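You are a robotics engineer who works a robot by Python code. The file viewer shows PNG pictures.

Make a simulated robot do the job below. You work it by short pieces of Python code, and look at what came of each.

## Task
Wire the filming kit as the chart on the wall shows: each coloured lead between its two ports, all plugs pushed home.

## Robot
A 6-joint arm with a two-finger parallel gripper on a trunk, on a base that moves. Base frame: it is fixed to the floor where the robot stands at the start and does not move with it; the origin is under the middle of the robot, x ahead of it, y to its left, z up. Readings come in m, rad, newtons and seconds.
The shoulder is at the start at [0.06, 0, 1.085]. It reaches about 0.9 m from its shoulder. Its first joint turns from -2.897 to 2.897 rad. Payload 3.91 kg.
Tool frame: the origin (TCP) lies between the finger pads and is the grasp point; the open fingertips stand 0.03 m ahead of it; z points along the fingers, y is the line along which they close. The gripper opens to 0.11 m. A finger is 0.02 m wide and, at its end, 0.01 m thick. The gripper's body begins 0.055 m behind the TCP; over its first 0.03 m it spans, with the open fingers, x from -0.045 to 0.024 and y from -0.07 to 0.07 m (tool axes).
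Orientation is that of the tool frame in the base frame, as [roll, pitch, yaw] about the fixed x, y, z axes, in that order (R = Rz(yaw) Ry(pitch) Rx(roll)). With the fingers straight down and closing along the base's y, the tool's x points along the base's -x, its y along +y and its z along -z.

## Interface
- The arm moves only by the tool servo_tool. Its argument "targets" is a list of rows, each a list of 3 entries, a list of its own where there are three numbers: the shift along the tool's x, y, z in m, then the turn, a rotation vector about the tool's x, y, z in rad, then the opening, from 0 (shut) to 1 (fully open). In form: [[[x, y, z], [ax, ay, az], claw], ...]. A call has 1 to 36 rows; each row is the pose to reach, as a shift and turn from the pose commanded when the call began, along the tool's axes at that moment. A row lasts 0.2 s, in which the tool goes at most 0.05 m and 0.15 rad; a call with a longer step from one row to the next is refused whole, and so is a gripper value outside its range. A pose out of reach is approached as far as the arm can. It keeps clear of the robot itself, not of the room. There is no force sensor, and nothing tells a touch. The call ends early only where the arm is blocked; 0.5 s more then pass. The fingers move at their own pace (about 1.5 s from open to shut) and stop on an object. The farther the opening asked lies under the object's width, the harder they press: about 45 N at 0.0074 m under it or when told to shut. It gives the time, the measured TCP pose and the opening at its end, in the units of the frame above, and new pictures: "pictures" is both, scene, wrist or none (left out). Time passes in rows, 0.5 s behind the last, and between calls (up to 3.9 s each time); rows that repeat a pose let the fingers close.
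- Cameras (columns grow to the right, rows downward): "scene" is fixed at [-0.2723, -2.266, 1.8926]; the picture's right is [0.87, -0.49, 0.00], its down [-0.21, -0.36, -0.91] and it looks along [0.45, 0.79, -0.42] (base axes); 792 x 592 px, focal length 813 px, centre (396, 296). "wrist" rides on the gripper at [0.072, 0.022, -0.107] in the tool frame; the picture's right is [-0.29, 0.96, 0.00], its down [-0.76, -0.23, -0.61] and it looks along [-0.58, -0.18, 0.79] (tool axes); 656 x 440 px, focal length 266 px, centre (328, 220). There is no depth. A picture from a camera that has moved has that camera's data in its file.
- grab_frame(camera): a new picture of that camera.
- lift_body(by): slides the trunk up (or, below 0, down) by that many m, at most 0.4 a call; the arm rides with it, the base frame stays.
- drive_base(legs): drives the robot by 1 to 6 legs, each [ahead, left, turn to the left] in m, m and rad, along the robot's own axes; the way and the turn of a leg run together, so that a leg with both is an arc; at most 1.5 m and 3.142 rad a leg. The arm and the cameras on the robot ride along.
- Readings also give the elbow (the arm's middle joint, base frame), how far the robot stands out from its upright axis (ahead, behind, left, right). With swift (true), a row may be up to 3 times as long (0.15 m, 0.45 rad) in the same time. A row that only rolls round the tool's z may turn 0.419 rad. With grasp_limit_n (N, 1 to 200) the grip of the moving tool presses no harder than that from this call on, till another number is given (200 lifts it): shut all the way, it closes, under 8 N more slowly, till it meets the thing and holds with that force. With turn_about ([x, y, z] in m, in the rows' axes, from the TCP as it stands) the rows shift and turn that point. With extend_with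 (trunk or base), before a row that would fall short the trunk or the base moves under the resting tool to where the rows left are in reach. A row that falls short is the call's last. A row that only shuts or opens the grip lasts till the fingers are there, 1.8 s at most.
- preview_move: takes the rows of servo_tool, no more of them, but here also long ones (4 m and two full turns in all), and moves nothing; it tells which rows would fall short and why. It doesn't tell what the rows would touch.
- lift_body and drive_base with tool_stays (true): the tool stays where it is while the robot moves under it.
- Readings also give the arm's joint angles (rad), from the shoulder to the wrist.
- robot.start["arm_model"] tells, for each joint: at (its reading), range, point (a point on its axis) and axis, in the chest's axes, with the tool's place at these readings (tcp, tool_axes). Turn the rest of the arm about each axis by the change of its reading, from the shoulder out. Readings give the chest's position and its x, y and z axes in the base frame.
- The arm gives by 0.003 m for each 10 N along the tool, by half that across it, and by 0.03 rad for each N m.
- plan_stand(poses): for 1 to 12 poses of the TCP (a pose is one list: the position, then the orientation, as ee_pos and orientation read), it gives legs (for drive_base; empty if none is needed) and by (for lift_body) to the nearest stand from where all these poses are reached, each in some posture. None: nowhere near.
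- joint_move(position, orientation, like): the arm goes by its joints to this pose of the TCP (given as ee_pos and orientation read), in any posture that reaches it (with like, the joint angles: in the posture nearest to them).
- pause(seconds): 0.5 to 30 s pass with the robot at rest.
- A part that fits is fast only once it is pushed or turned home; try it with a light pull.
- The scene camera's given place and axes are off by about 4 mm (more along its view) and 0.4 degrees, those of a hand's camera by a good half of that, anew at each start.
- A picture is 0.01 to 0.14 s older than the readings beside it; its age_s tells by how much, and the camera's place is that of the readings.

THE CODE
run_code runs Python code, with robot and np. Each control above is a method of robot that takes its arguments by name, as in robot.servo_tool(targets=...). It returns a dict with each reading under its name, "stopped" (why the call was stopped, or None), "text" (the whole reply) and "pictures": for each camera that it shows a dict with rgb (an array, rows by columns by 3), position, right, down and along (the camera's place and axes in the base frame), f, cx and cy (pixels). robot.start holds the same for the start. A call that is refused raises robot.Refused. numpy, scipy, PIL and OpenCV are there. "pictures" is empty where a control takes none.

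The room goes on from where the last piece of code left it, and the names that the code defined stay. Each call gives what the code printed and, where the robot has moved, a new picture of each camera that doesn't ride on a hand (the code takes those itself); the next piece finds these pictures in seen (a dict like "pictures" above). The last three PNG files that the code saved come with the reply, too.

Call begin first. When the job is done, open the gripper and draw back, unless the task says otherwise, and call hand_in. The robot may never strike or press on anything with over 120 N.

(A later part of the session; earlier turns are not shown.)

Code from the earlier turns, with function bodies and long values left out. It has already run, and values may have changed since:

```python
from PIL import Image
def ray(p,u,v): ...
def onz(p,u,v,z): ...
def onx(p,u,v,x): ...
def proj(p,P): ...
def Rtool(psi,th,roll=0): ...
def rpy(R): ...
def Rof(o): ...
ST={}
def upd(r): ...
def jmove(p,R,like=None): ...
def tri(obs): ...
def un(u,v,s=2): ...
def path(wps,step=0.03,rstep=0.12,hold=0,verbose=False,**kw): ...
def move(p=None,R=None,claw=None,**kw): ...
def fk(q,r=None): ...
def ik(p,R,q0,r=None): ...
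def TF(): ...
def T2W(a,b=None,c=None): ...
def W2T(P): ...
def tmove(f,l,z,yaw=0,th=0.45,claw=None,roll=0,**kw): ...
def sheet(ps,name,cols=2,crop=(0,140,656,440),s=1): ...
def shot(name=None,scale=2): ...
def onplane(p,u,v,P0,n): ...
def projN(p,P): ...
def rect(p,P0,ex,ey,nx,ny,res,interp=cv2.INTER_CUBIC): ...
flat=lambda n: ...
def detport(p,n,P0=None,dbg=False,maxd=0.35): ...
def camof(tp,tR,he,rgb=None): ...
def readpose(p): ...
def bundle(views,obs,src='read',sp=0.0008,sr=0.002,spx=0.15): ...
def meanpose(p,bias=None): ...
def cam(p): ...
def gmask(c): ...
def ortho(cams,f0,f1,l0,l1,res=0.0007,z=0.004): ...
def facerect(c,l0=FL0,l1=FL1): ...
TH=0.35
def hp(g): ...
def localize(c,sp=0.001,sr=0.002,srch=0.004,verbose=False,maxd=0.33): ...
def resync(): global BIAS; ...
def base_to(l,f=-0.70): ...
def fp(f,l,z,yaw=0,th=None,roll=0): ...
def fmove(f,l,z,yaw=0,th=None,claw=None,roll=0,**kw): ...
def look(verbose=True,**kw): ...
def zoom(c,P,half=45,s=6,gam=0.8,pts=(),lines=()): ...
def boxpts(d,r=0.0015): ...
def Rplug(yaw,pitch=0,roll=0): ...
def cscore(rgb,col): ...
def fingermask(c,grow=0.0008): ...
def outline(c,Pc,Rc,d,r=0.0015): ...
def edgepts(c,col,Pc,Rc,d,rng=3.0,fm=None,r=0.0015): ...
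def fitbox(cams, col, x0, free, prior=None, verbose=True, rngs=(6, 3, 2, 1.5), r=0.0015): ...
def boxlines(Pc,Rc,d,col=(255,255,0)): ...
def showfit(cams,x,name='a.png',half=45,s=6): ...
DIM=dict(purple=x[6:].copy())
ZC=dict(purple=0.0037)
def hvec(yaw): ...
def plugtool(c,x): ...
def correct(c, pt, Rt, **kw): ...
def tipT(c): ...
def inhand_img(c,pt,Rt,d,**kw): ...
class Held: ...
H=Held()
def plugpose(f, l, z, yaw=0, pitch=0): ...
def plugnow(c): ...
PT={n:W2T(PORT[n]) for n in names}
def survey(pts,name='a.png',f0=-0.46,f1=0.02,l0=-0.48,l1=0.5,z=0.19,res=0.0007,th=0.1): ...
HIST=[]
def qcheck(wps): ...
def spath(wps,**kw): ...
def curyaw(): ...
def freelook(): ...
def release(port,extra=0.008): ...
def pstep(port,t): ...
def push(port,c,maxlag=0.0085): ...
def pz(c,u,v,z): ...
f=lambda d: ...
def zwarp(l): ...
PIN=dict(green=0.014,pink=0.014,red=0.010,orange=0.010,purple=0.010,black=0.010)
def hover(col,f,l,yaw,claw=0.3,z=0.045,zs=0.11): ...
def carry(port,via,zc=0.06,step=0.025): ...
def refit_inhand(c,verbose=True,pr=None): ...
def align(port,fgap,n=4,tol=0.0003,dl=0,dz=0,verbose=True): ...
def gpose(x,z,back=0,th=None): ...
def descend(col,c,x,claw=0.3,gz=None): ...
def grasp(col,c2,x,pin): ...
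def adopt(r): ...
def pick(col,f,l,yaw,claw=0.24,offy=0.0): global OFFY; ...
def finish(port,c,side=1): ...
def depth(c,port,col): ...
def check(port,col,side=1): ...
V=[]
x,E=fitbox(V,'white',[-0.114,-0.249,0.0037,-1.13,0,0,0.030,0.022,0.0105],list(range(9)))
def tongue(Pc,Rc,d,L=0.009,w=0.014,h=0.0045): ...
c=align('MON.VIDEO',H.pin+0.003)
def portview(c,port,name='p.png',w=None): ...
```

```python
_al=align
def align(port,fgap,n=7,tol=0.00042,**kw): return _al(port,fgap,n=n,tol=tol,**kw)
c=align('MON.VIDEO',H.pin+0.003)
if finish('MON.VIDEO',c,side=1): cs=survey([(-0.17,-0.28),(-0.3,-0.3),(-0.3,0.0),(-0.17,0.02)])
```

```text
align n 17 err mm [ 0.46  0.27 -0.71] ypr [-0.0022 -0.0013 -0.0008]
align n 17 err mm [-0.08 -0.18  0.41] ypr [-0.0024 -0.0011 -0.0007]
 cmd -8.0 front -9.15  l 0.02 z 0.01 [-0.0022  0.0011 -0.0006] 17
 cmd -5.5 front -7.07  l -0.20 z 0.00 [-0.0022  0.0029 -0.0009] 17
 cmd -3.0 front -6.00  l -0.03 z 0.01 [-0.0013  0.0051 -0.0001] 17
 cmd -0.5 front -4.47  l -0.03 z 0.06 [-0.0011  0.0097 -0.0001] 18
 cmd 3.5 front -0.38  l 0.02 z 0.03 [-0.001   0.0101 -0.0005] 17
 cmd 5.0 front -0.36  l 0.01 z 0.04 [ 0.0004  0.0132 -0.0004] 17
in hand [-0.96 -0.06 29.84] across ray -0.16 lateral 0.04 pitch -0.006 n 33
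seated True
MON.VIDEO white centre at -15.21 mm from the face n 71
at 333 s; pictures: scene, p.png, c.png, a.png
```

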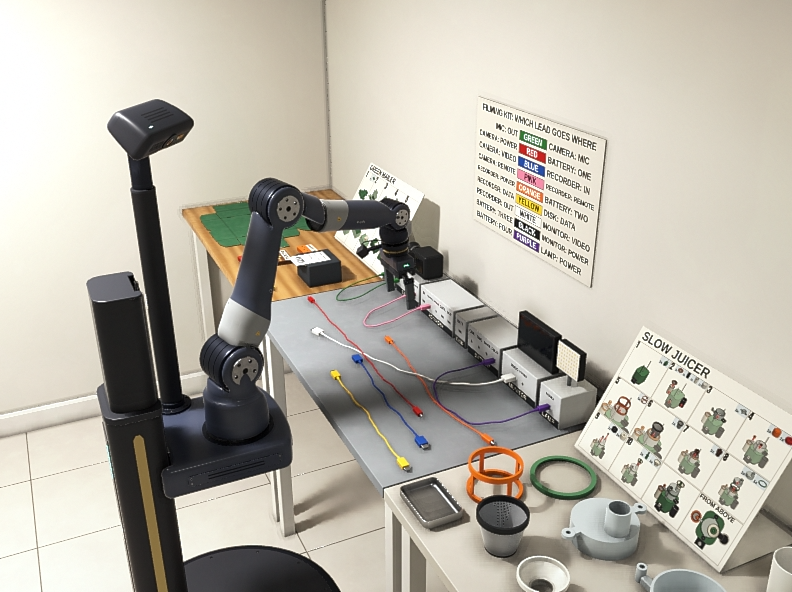

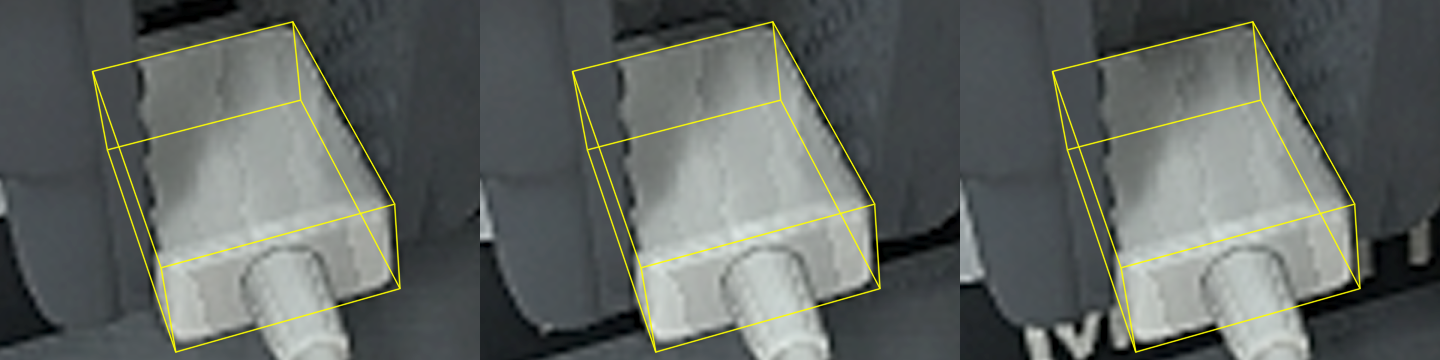

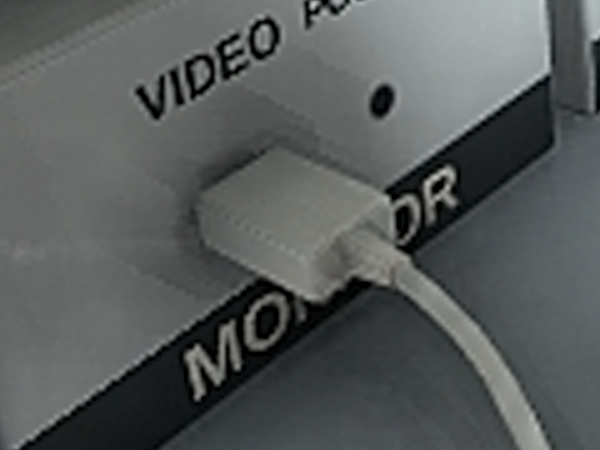

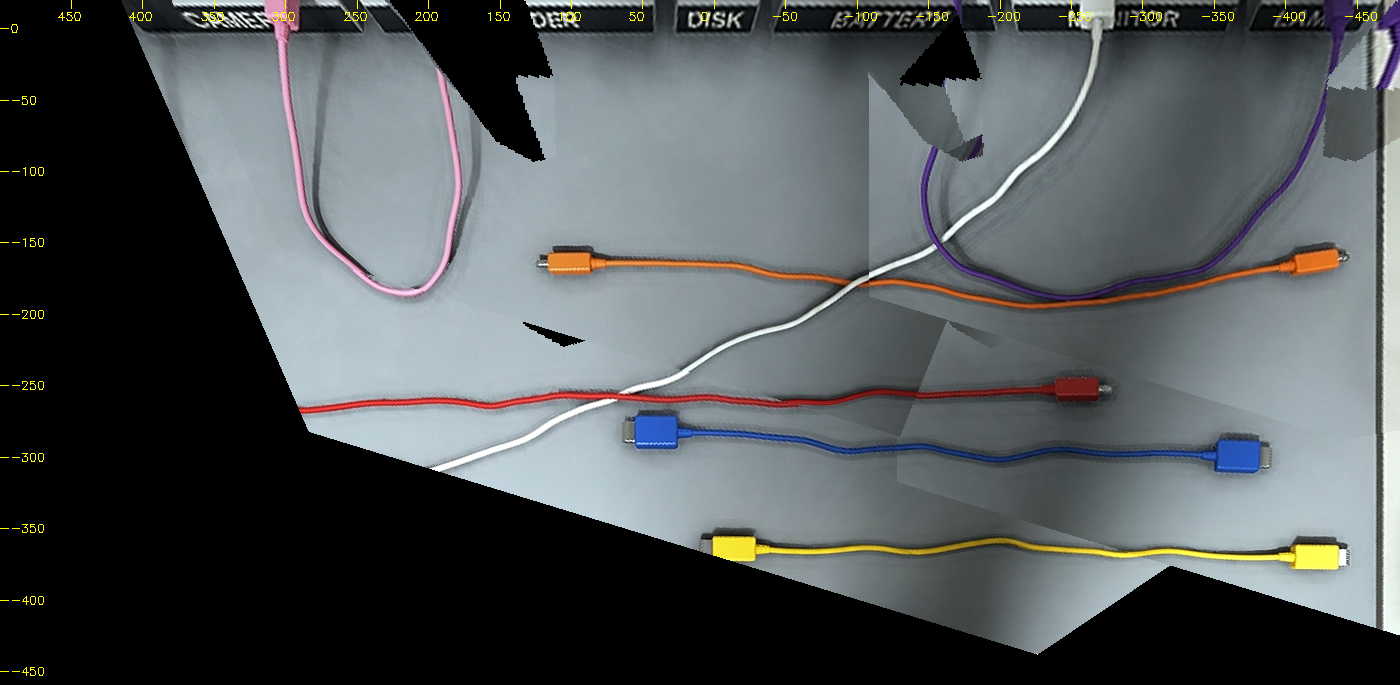

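```python
def place(f,l,yaw,via=(),extra=0.010):
    # plug's front face centre to f,l, lying on the table
    z=ZC[H.col]+0.0008
    spath([(*plugpose(*v),None) for v in via]+[(*plugpose(f,l,0.03,yaw),None),(*plugpose(f,l,z,yaw),None,0.008)],step=0.025,hold=2)
    move(claw=(ST['open']+0.001+extra)/0.11,hold=1)
    path([(ST['cp']+np.array([0,0,0.02]),None,None,0.01),(ST['cp']+np.array([0,0,0.06]),None,None,0.025)])
pick('orange',-0.163,-0.422,-1.40,claw=0.24)
place(-0.240,-0.425,-1.72,via=[(-0.20,-0.432,0.03,-1.55)])
cs=survey([(-0.25,-0.3),(-0.2,0.0)])
```

```text
orange pos [-164.54 -419.92    3.73] ypr [-1.41  0.    0.  ] dims [29.16 12.34 10.47] n [101] mad 0.19
orange pos [-163.56 -419.57    3.73] ypr [-1.402  0.     0.   ] dims [29.16 12.34 10.47] n [112] mad 0.3
orange pos [-164.35 -419.69    3.73] ypr [-1.399  0.     0.   ] dims [29.16 12.34 10.47] n [114] mad 0.39
tip [-163.56 -419.51    3.34] plug in tool [-0.19 -0.81 29.65] yaw err 0.008
open 0.0123 tip z 2.9
drift [-0.16  0.   -0.41]
in hand [-0.55 -0.11 29.24] across ray 0.32 lateral -0.01 pitch -0.006 n 18
at 353 s; pictures: scene, g.png, a.png
```

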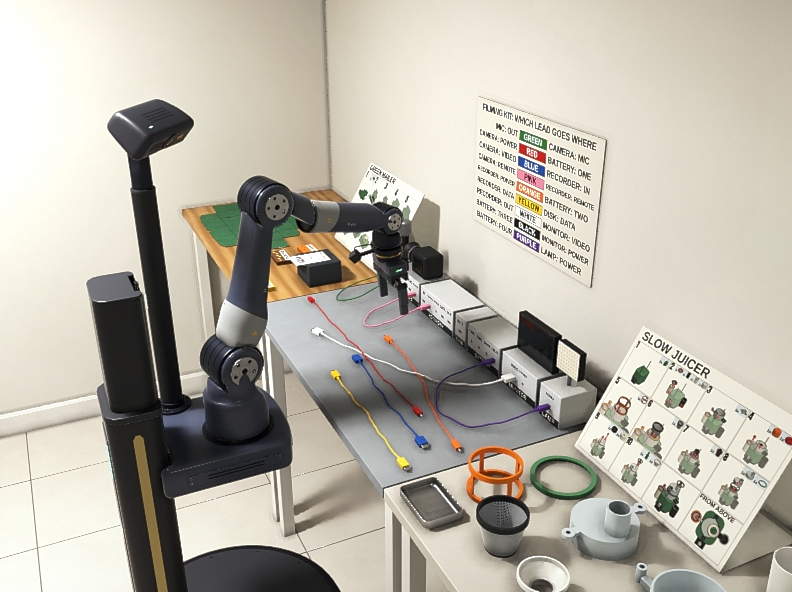

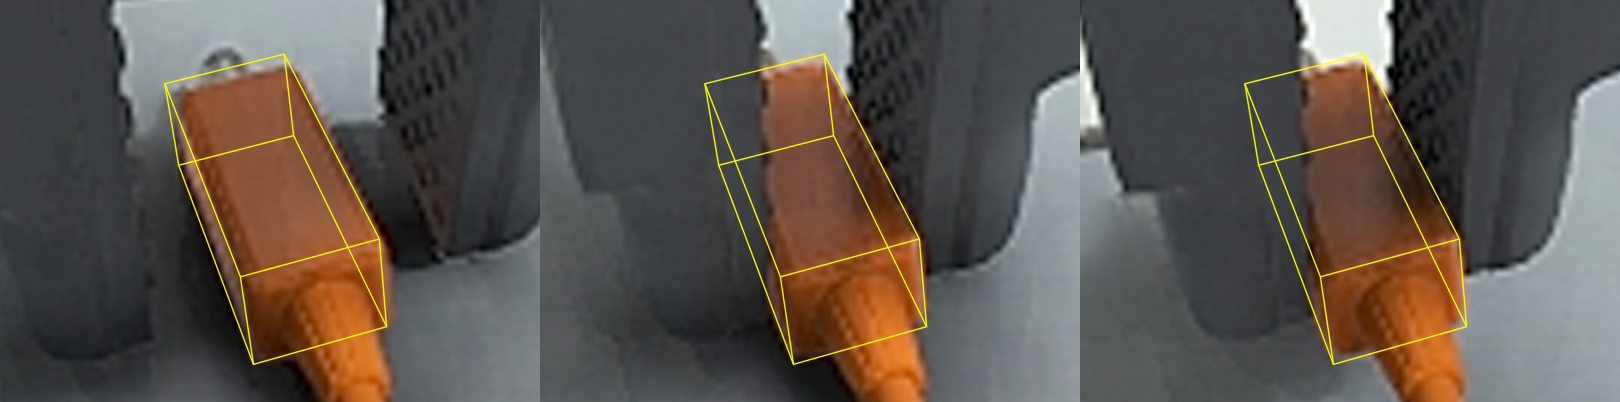

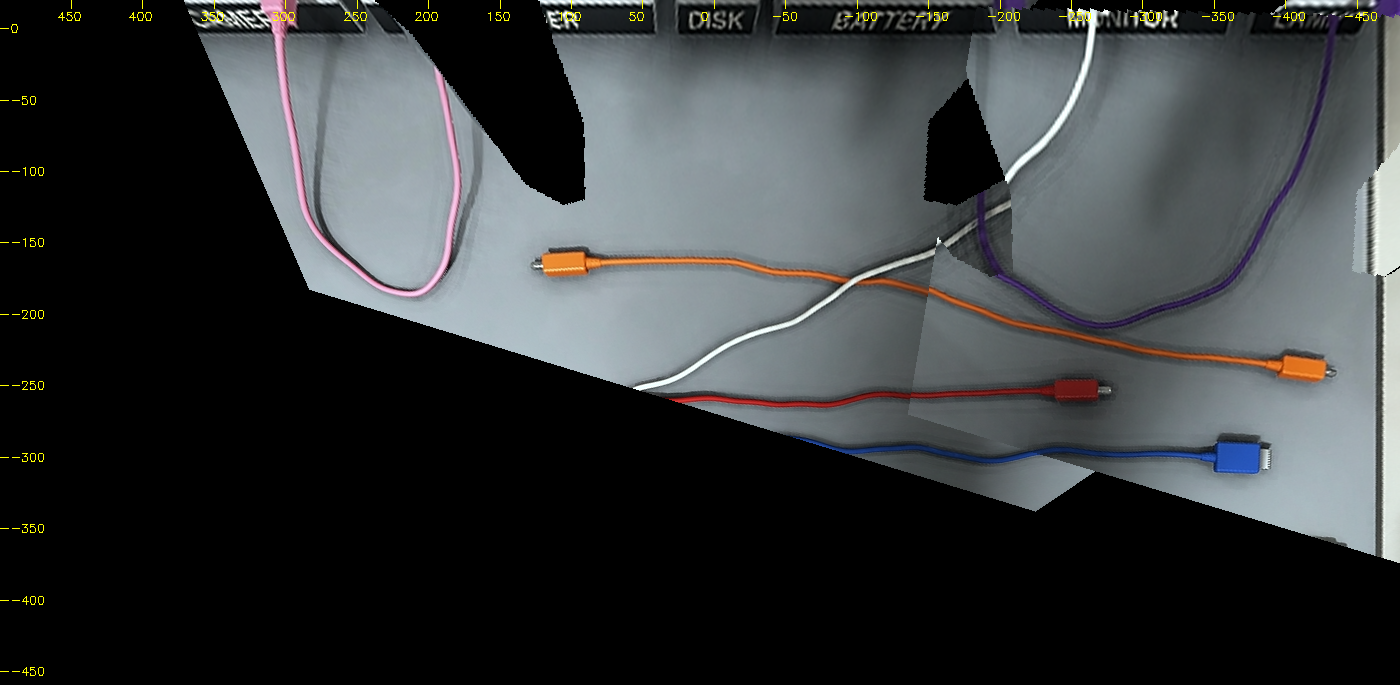

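```python
pick('orange',-0.238,-0.412,-1.68,claw=0.24)
c,r=carry('BAT.TWO',[(-0.235,-0.40,0.07,-1.6),(-0.20,-0.29,0.17,-1.3),(-0.13,-0.16,0.17,-0.6),(-0.08,-0.10,0.11,0)])
c=align('BAT.TWO',H.pin+0.003)
shot('w.png');
```

```text
orange pos [-237.41 -410.95    3.73] ypr [-1.701  0.     0.   ] dims [29.16 12.34 10.47] n [99] mad 0.19
orange pos [-237.85 -410.99    3.73] ypr [-1.69  0.    0.  ] dims [29.16 12.34 10.47] n [112] mad 0.27
orange pos [-237.83 -411.64    3.73] ypr [-1.689  0.     0.   ] dims [29.16 12.34 10.47] n [114] mad 0.37
tip [-236.94 -409.77    3.62] plug in tool [-1.88 -0.66 30.57] yaw err 0.004
open 0.012 tip z 2.94
drift [-0.62  0.   -0.49]
in hand [-2.   -0.23 30.44] across ray -0.30 lateral -0.13 pitch -0.005 n 15
loc n 20 shift [ 0.14  0.01 -1.08] rot [-0.5 -1.4 -0.6] rms 0.14
in hand [-1.97 -0.16 30.46] across ray -0.34 lateral -0.06 pitch -0.006 n 15
align n 20 err mm [-0.18 -0.17 -1.05] ypr [-0.0029 -0.0017  0.0007]
align n 20 err mm [ 0.04  0.37 -0.08] ypr [-0.003  -0.0017  0.0006]
at 370 s; pictures: scene, g.png, w.png
```

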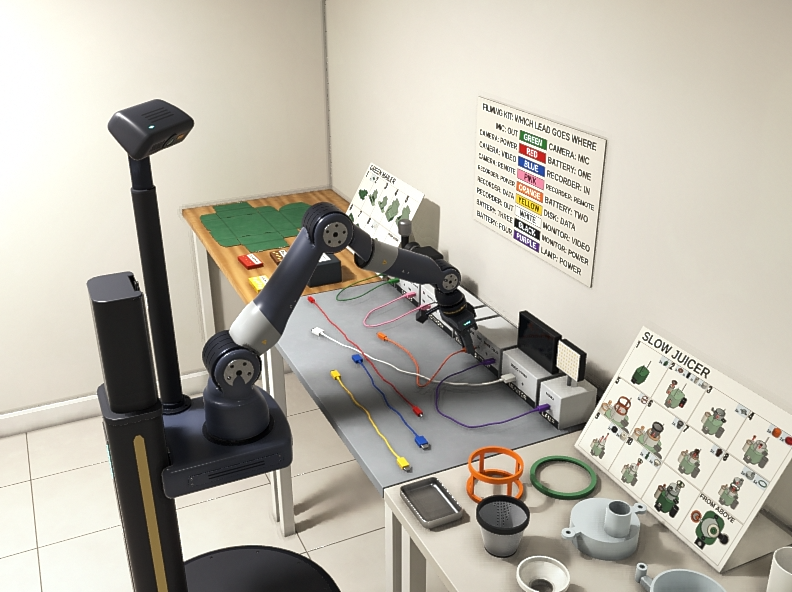

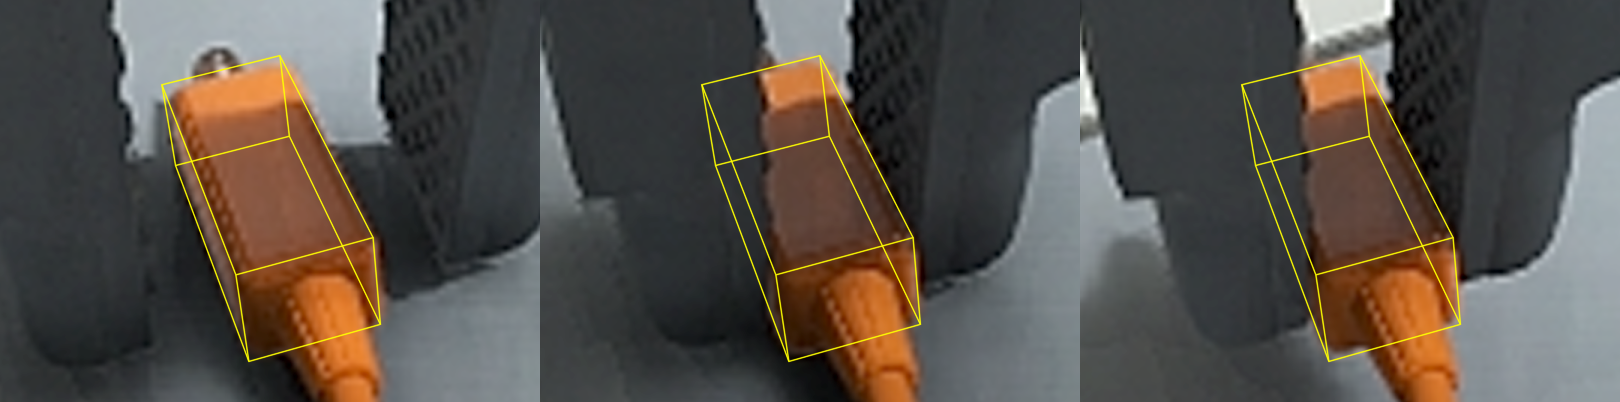

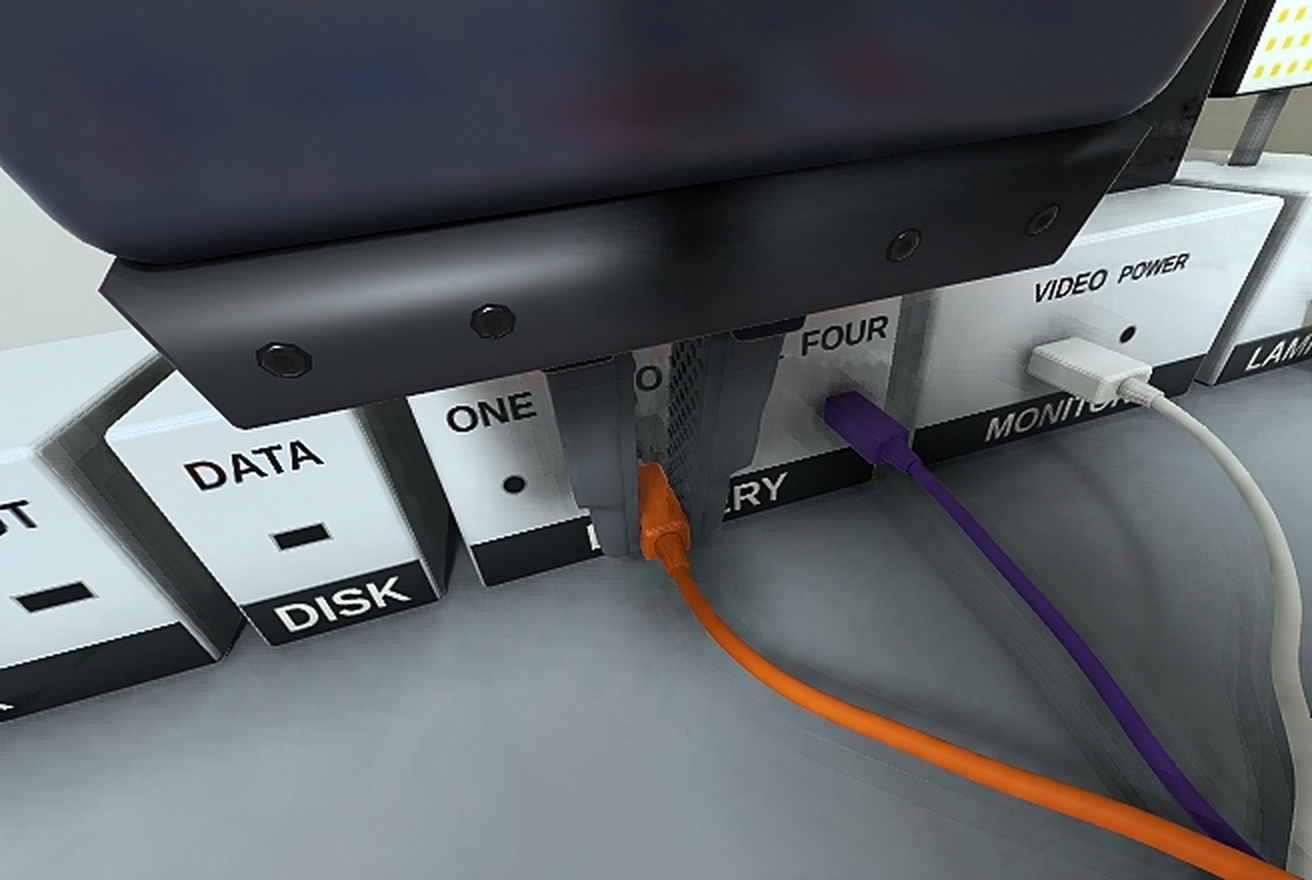

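```python
if finish('BAT.TWO',c,side=1): cs=survey([(-0.2,-0.15),(-0.2,0.1)])
```

```text
cmd -9.0 front -9.15  l -0.16 z 0.19 [-0.0025 -0.0018  0.0011] 20
 cmd -6.5 front -7.90  l 0.06 z -0.36 [-0.0019  0.0013  0.0011] 20
 cmd -4.0 front -6.27  l 0.07 z -0.36 [-0.0032  0.0025  0.0006] 20
 cmd -1.5 front -4.72  l 0.06 z -0.35 [-0.0025  0.0052  0.0009] 20
 cmd 1.0 front -3.68  l 0.04 z -0.32 [-0.0015  0.0089  0.0015] 20
 cmd 3.5 front -0.74  l 0.03 z -0.35 [-0.0026  0.0081  0.0008] 20
 cmd 5.0 front 0.37  l 0.00 z -0.37 [-0.0011  0.0092  0.0012] 20
 cmd 6.5 front 0.38  l 0.00 z -0.36 [-0.0018  0.012   0.0008] 20
in hand [-1.85 -0.15 30.54] across ray -0.48 lateral -0.05 pitch -0.004 n 15
seated True
BAT.TWO orange centre at -14.96 mm from the face n 76
at 384 s; pictures: scene, p.png, c.png, a.png
```

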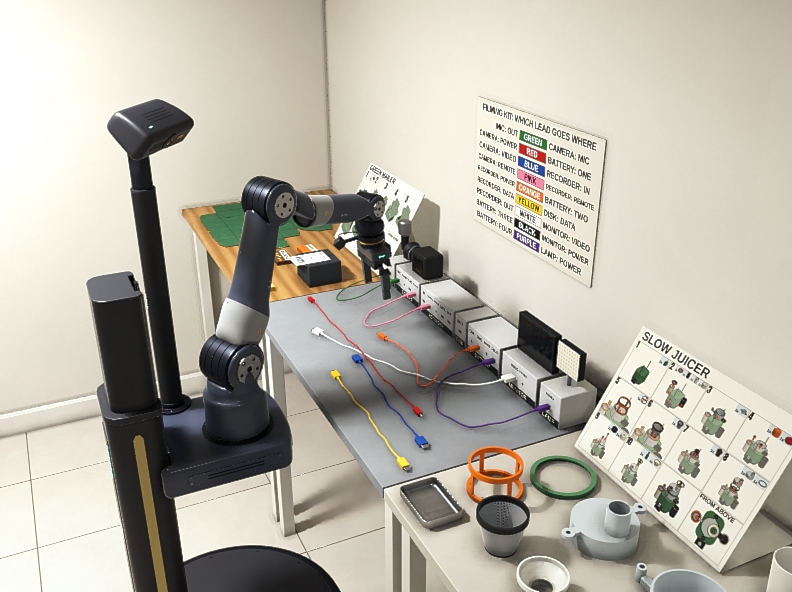

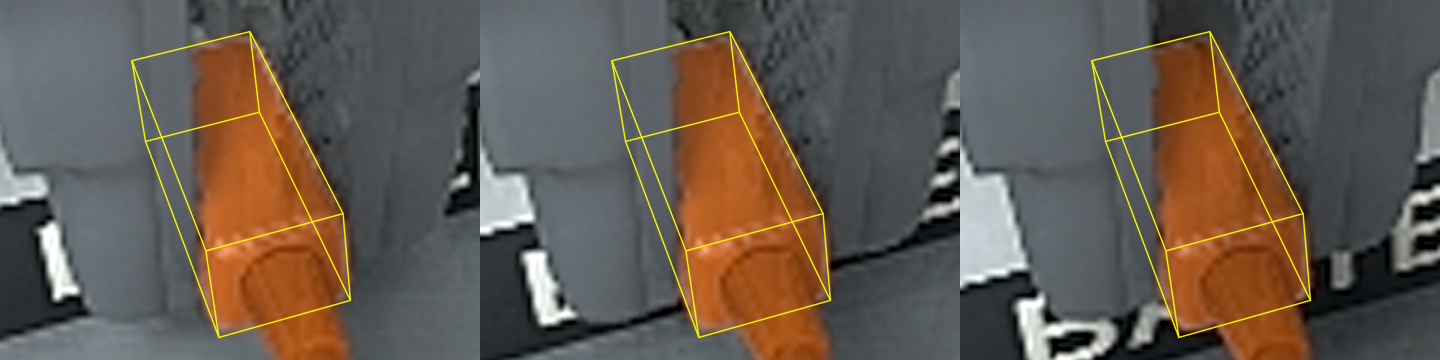

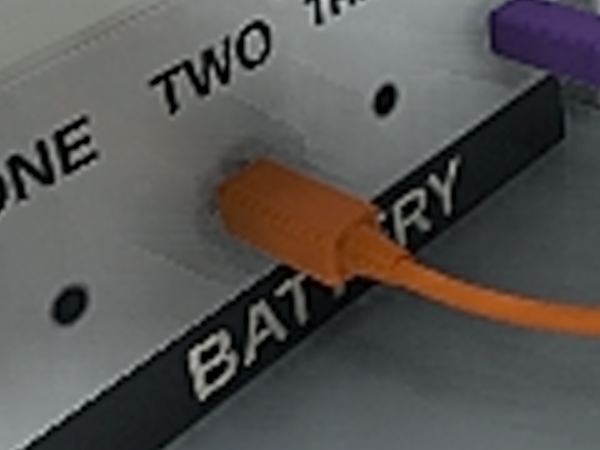

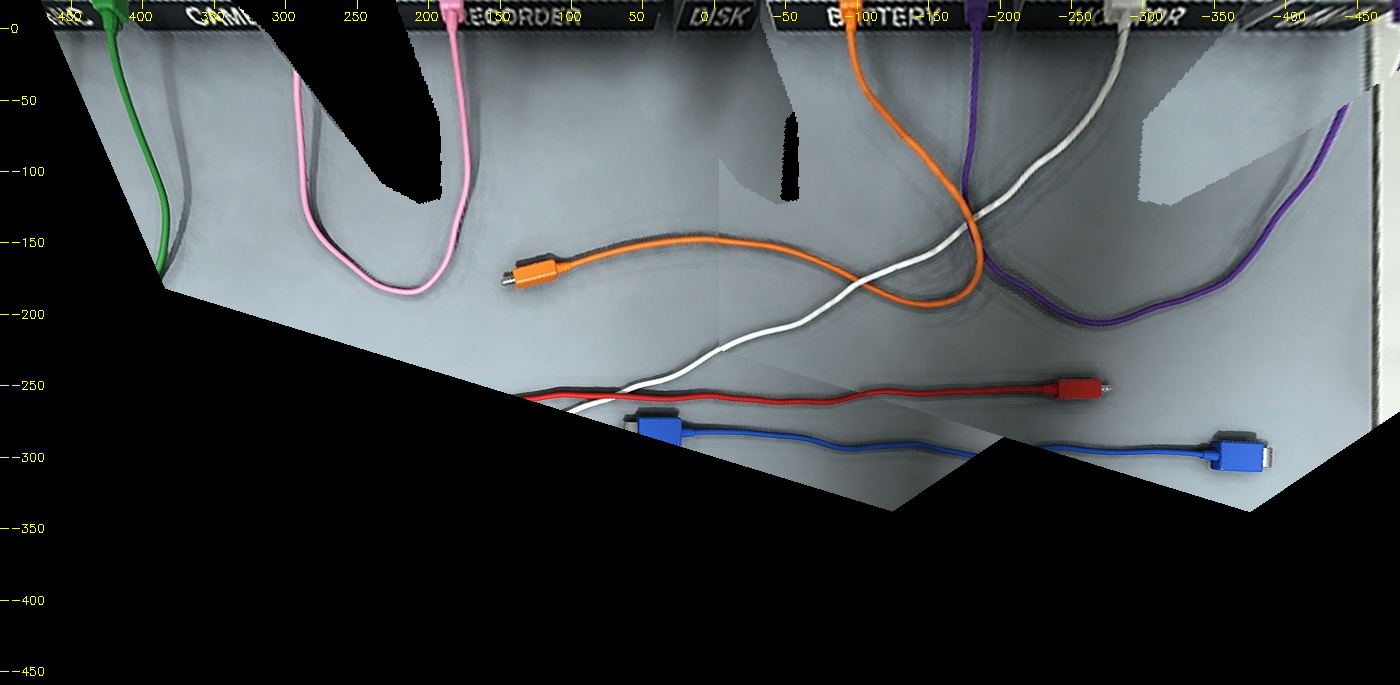

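```python
base_to(0.08)
pick('orange',-0.172,0.126,1.79,claw=0.24)
c,r=carry('REC.POWER',[(-0.17,0.145,0.06,1.7),(-0.13,0.15,0.07,0.8),(-0.09,0.138,0.06,0)],zc=0.05)
c=align('REC.POWER',H.pin+0.003)
shot('w.png');
```

```text
base [-0.7002  0.0788  0.1537] None tcp [-0.1998  0.2767  0.1897]
orange pos [-173.45  128.11    3.97] ypr [1.754 0.    0.   ] dims [29.16 12.34 10.47] n [99] mad 0.53
orange pos [-173.3   128.35    3.97] ypr [1.77 0.   0.  ] dims [29.16 12.34 10.47] n [110] mad 0.43
orange pos [-173.8   129.08    3.97] ypr [1.779 0.    0.   ] dims [29.16 12.34 10.47] n [111] mad 0.4
tip [-174.17  127.13    3.5 ] plug in tool [-1.89 -0.75 30.19] yaw err 0.01
open 0.0097 tip z 3.48
drift [-0.24  0.    0.07]
in hand [-1.51 -0.34 30.57] across ray -0.63 lateral -0.24 pitch -0.003 n 14
loc n 25 shift [ 0.17 -0.39 -0.07] rot [ 0.5 -0.   2.3] rms 0.16
in hand [-1.01 -0.38 30.9 ] across ray -1.22 lateral -0.28 pitch -0.001 n 14
align n 25 err mm [-1.04  0.47 -0.61] ypr [ 0.0004 -0.0016 -0.0008]
align n 25 err mm [-0.75 -0.22  0.33] ypr [ 0.0003 -0.0015 -0.0008]
at 401 s; pictures: scene, g.png, w.png
```

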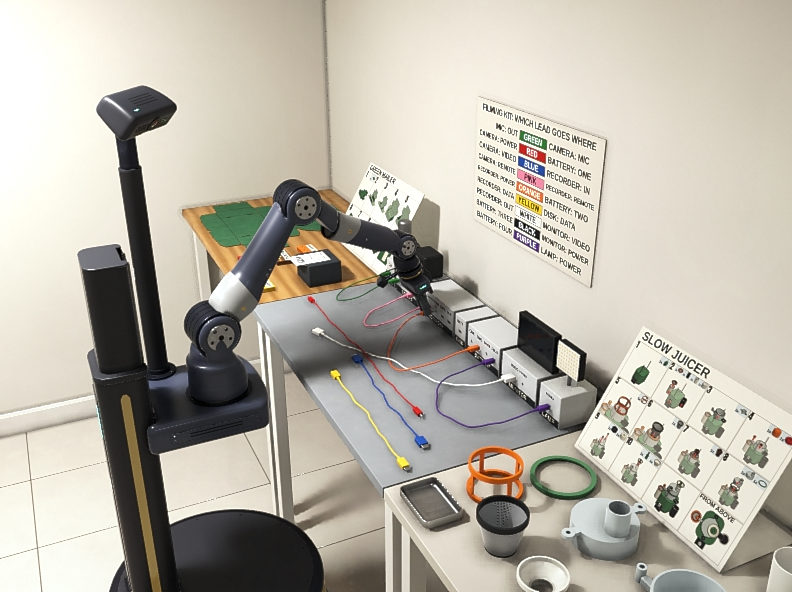

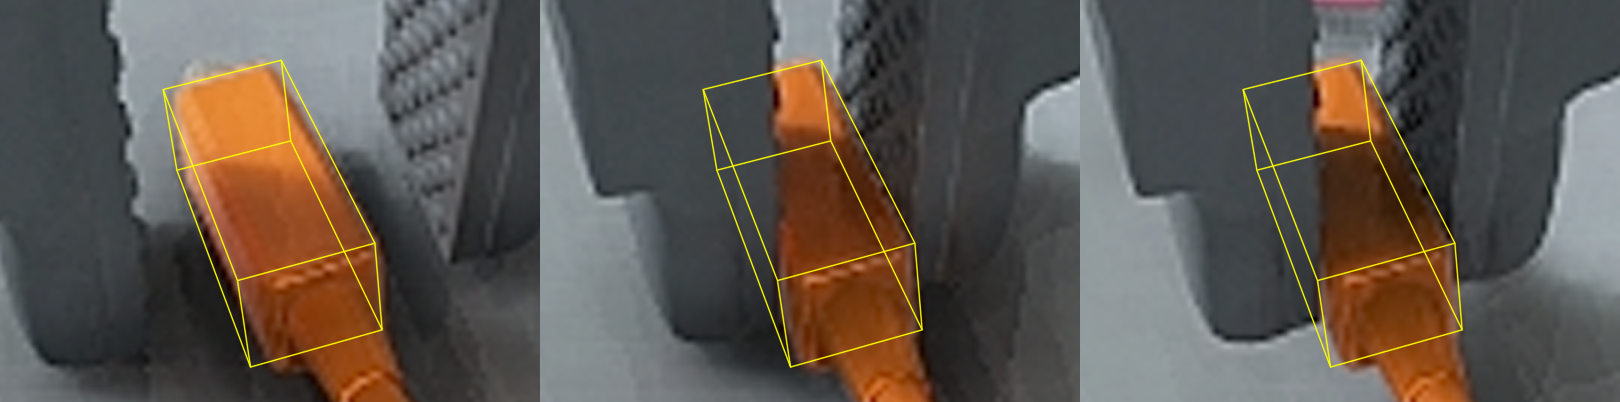

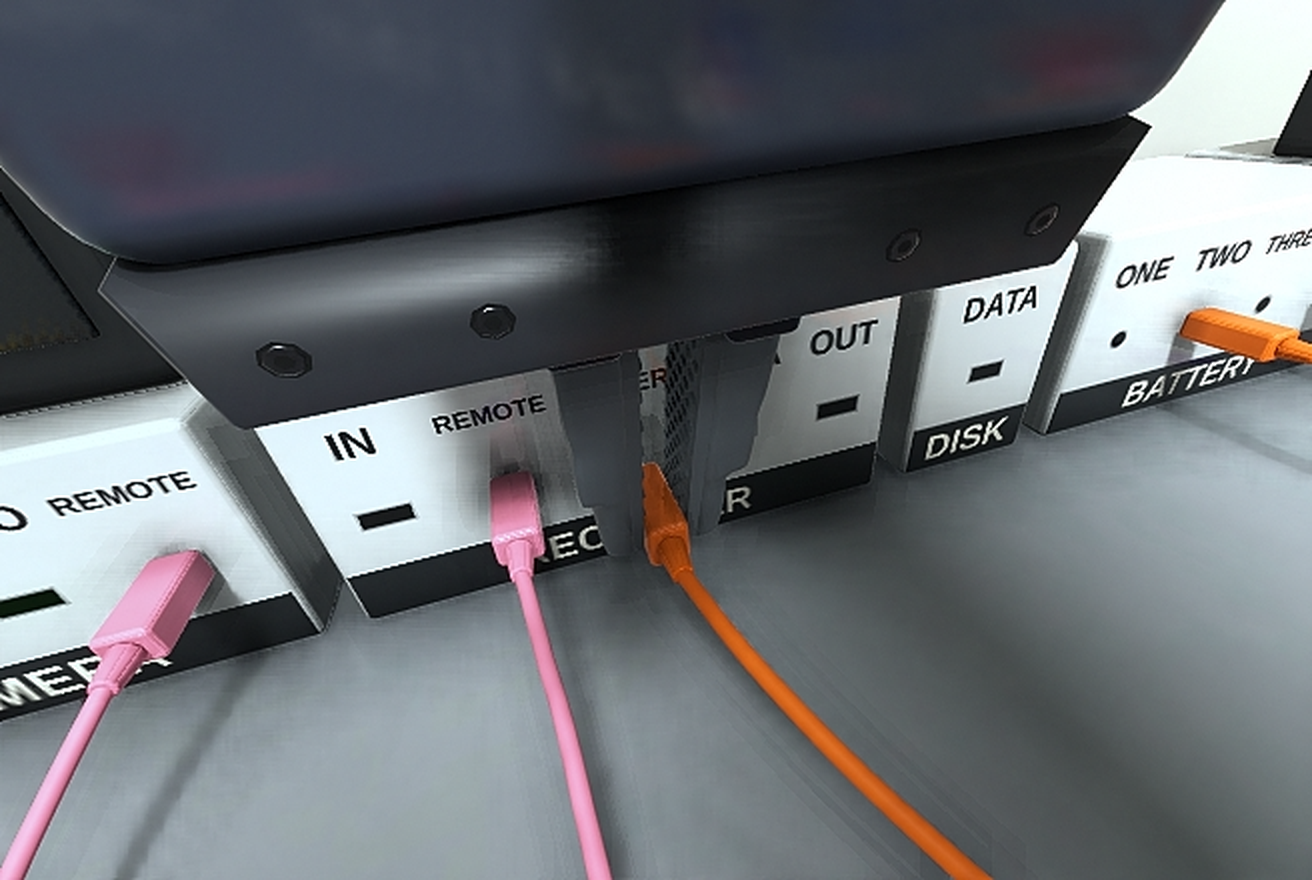

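```python
c2=H.ref; x=H.x.copy(); x[6:]=DIM['orange'][[0,2,1]]; x[2]=ZC['orange']+zwarp(0.128)+0.001
x,E=fitbox([c2],'orange',x,[0,1,3],rngs=(3,2,1.5))
pt,Rt=plugtool(c2,x); print(pt*1000); pt[1]=-0.0001; H.d=x[6:].copy(); H.x=x.copy(); H.x[:3]=W2T(c2['tp']+c2['tR']@pt)
c=look(); r=refit_inhand(c); adopt(r)
c=align('REC.POWER',H.pin+0.003)
Image.fromarray(np.hstack([inhand_img(cc,H.pt,H.Rt,H.d,half=45,s=7) for cc in (c2,c)])).save('g.png')
```

```text
orange pos [-173.93  126.25    4.97] ypr [1.819e+00 0.000e+00 1.000e-03] dims [29.16 10.47 12.34] n [110] mad 0.2
[ 0.34671615 -0.06318953 28.30262306]
loc n 25 shift [-0.12 -0.4   0.2 ] rot [0.8 0.  2.1] rms 0.16
in hand [ 0.19  0.11 28.34] across ray 0.01 lateral 0.21 pitch -0.002 n 11
align n 25 err mm [-3.12 -0.22  1.85] ypr [ 0.0003 -0.0015 -0.0008]
align n 25 err mm [-0.21 -0.03  0.71] ypr [ 0.0004 -0.0016 -0.0008]
align n 25 err mm [-0.16  0.36  0.04] ypr [ 0.0004 -0.0011 -0.0008]
at 405 s; pictures: scene, g.png
```

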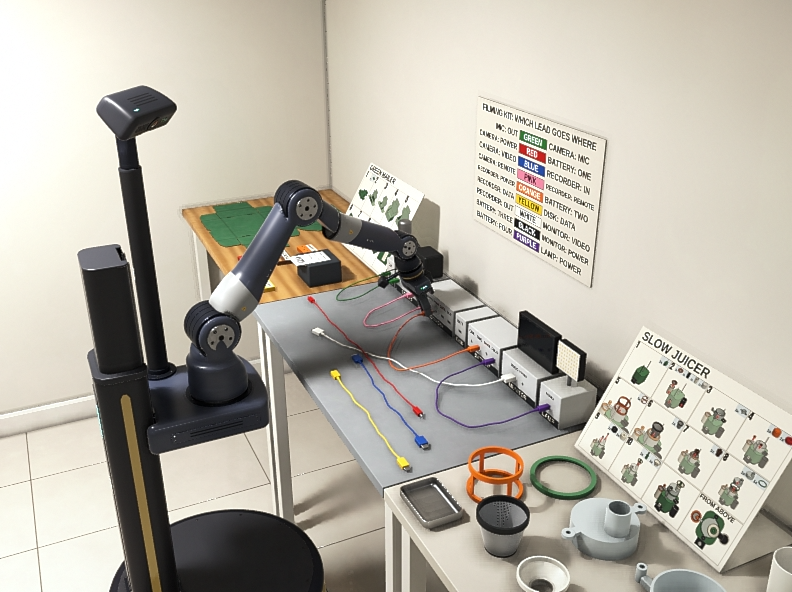

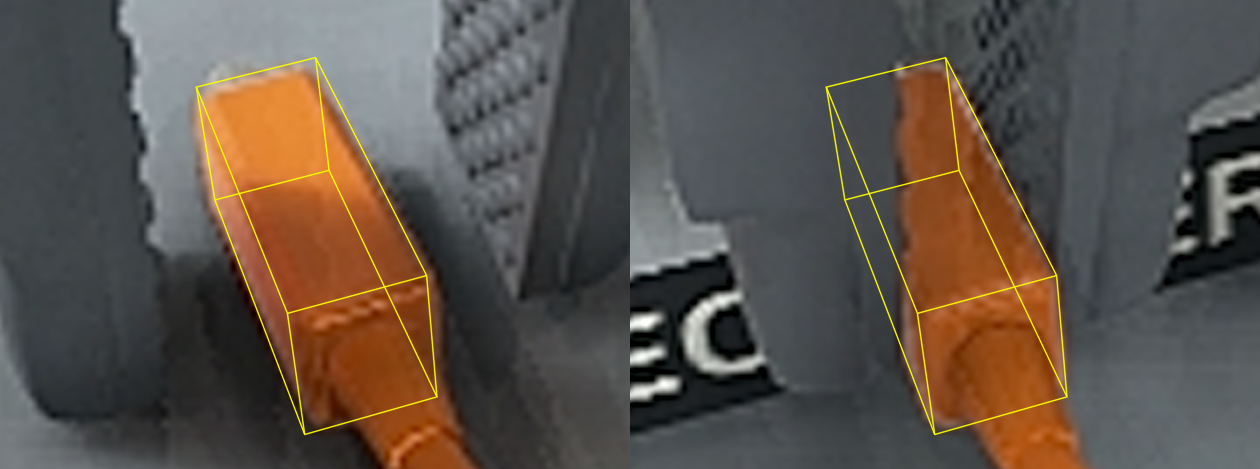

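```python
PLUGD={}
def depth(c,port,col):
    d=PLUGD.get(port,DIM[col])
    xx,E=fitbox([c],col,[PT[port][0]-0.015,PT[port][1],PT[port][2],0,0,0,*d],[0],prior=[0.01,1,1,1,1,1,1,1,1],rngs=(4,3,2),verbose=False)
    print(port,col,'centre at %.2f mm from the face'%((xx[0]-PT[port][0])*1000),'n',len(E[0])); return xx
PLUGD['REC.POWER']=H.d.copy()
if finish('REC.POWER',c,side=-1): cs=survey([(-0.2,0.05),(-0.3,0.33),(-0.32,0.05),(-0.28,-0.2)])
```

```text
cmd -9.0 front -9.29  l -0.15 z -0.22 [-0.0013  0.0015 -0.0022] 25
 cmd -6.5 front -7.57  l -0.13 z -0.22 [-0.0006  0.0021 -0.0015] 25
 cmd -4.0 front -6.14  l -0.14 z -0.20 [-0.0011  0.0042 -0.002 ] 25
 cmd -1.5 front -5.03  l -0.13 z -0.17 [-0.0009  0.0082 -0.0017] 25
 cmd 1.0 front -2.01  l -0.14 z -0.18 [-0.001   0.0089 -0.0014] 25
 cmd 3.5 front -0.03  l -0.18 z -0.19 [-0.0001  0.0085 -0.0007] 25
 cmd 5.0 front -0.02  l -0.17 z -0.18 [-0.0009  0.0119 -0.0016] 25
in hand [ 0.21  0.12 28.35] across ray -0.01 lateral 0.22 pitch -0.002 n 11
seated True
REC.POWER orange centre at -14.98 mm from the face n 69
at 423 s; pictures: scene, p.png, c.png, a.png
```

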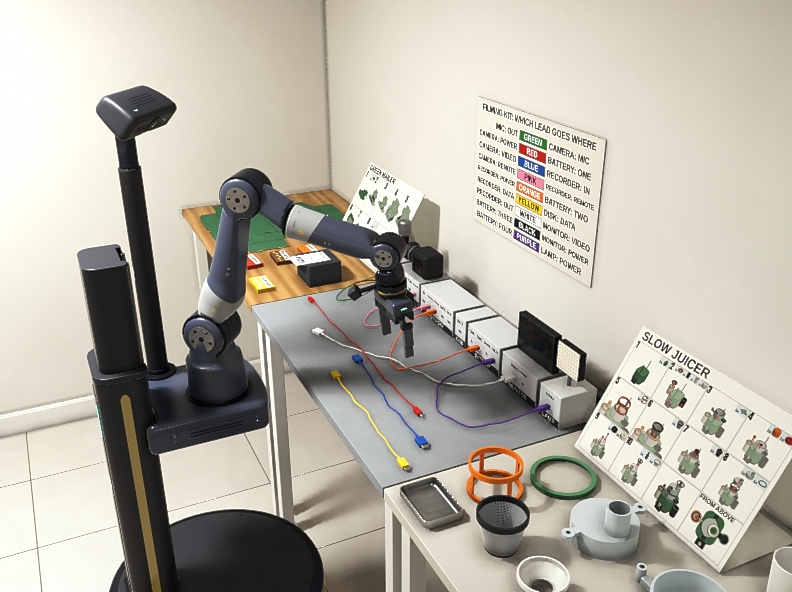

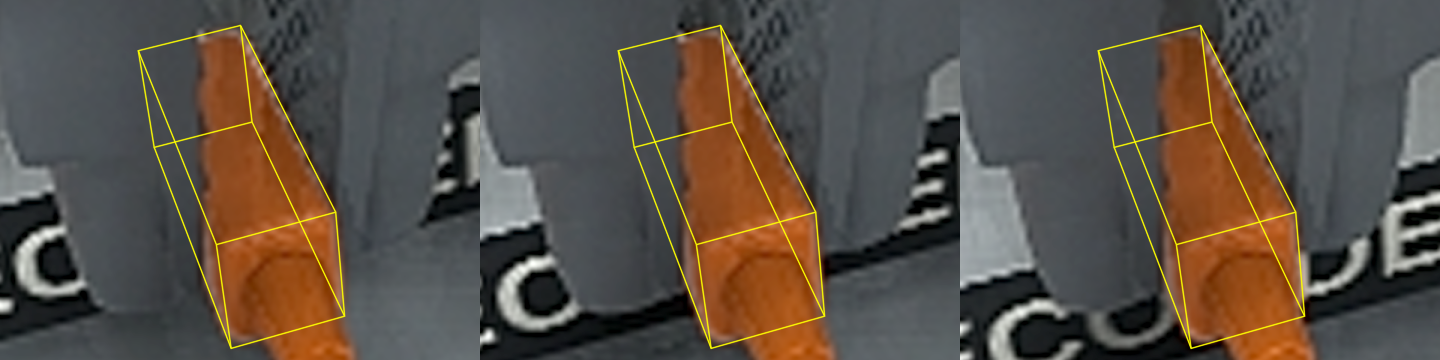

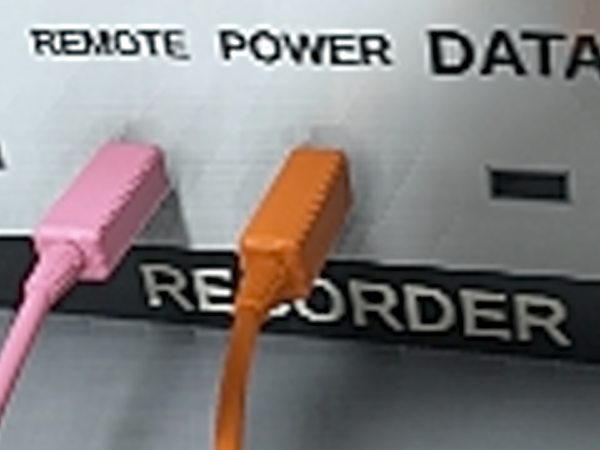

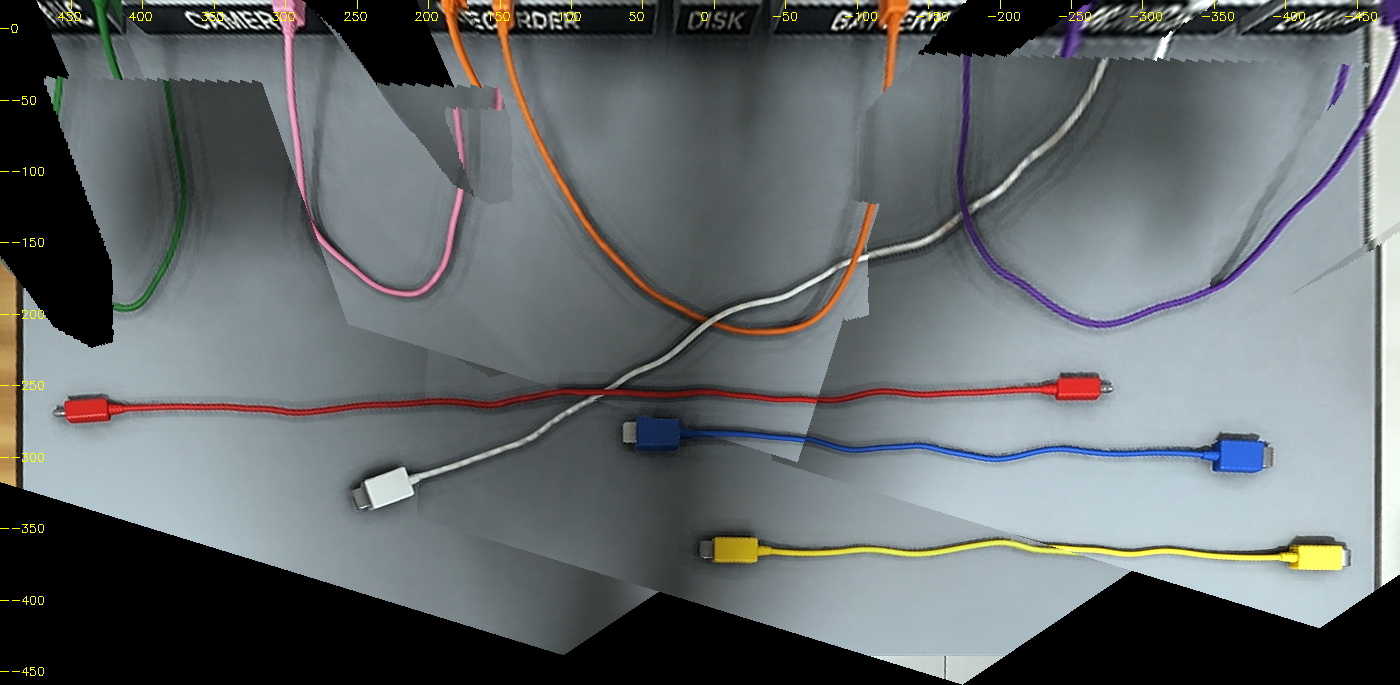

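```python
pick('red',-0.267,0.438,1.61,claw=0.24)
c,r=carry('CAM.POWER',[(-0.26,0.44,0.07,1.55),(-0.17,0.37,0.10,0.8),(-0.10,0.345,0.08,0)])
c=align('CAM.POWER',H.pin+0.003)
shot('w.png');
```

```text
red pos [-267.44  437.79    4.62] ypr [1.647 0.    0.   ] dims [29.16 12.34 10.47] n [101] mad 0.17
red pos [-268.08  438.1     4.62] ypr [1.656 0.    0.   ] dims [29.16 12.34 10.47] n [112] mad 0.18
red pos [-268.32  437.55    4.62] ypr [1.654 0.    0.   ] dims [29.16 12.34 10.47] n [115] mad 0.23
tip [-267.18  436.94    4.47] plug in tool [-0.71  1.09 30.11] yaw err -0.002
open 0.0122 tip z 4.24
drift [-0.3   0.   -0.14]
in hand [-1.16  0.   29.85] across ray 0.33 lateral 0.10 pitch 0.000 n 10
loc n 23 shift [ 0.03 -0.57  0.42] rot [-0.3 -0.7  1. ] rms 0.17
in hand [-0.8   0.09 30.08] across ray -0.10 lateral 0.19 pitch 0.001 n 19
align n 23 err mm [-0.9   0.24  0.98] ypr [ 0.0028  0.0002 -0.0025]
align n 23 err mm [-0.48  0.46 -0.1 ] ypr [ 0.003   0.0003 -0.0025]
align n 22 err mm [ 0.24 -0.37 -0.04] ypr [ 0.0028  0.0003 -0.0027]
at 440 s; pictures: scene, g.png, w.png
```

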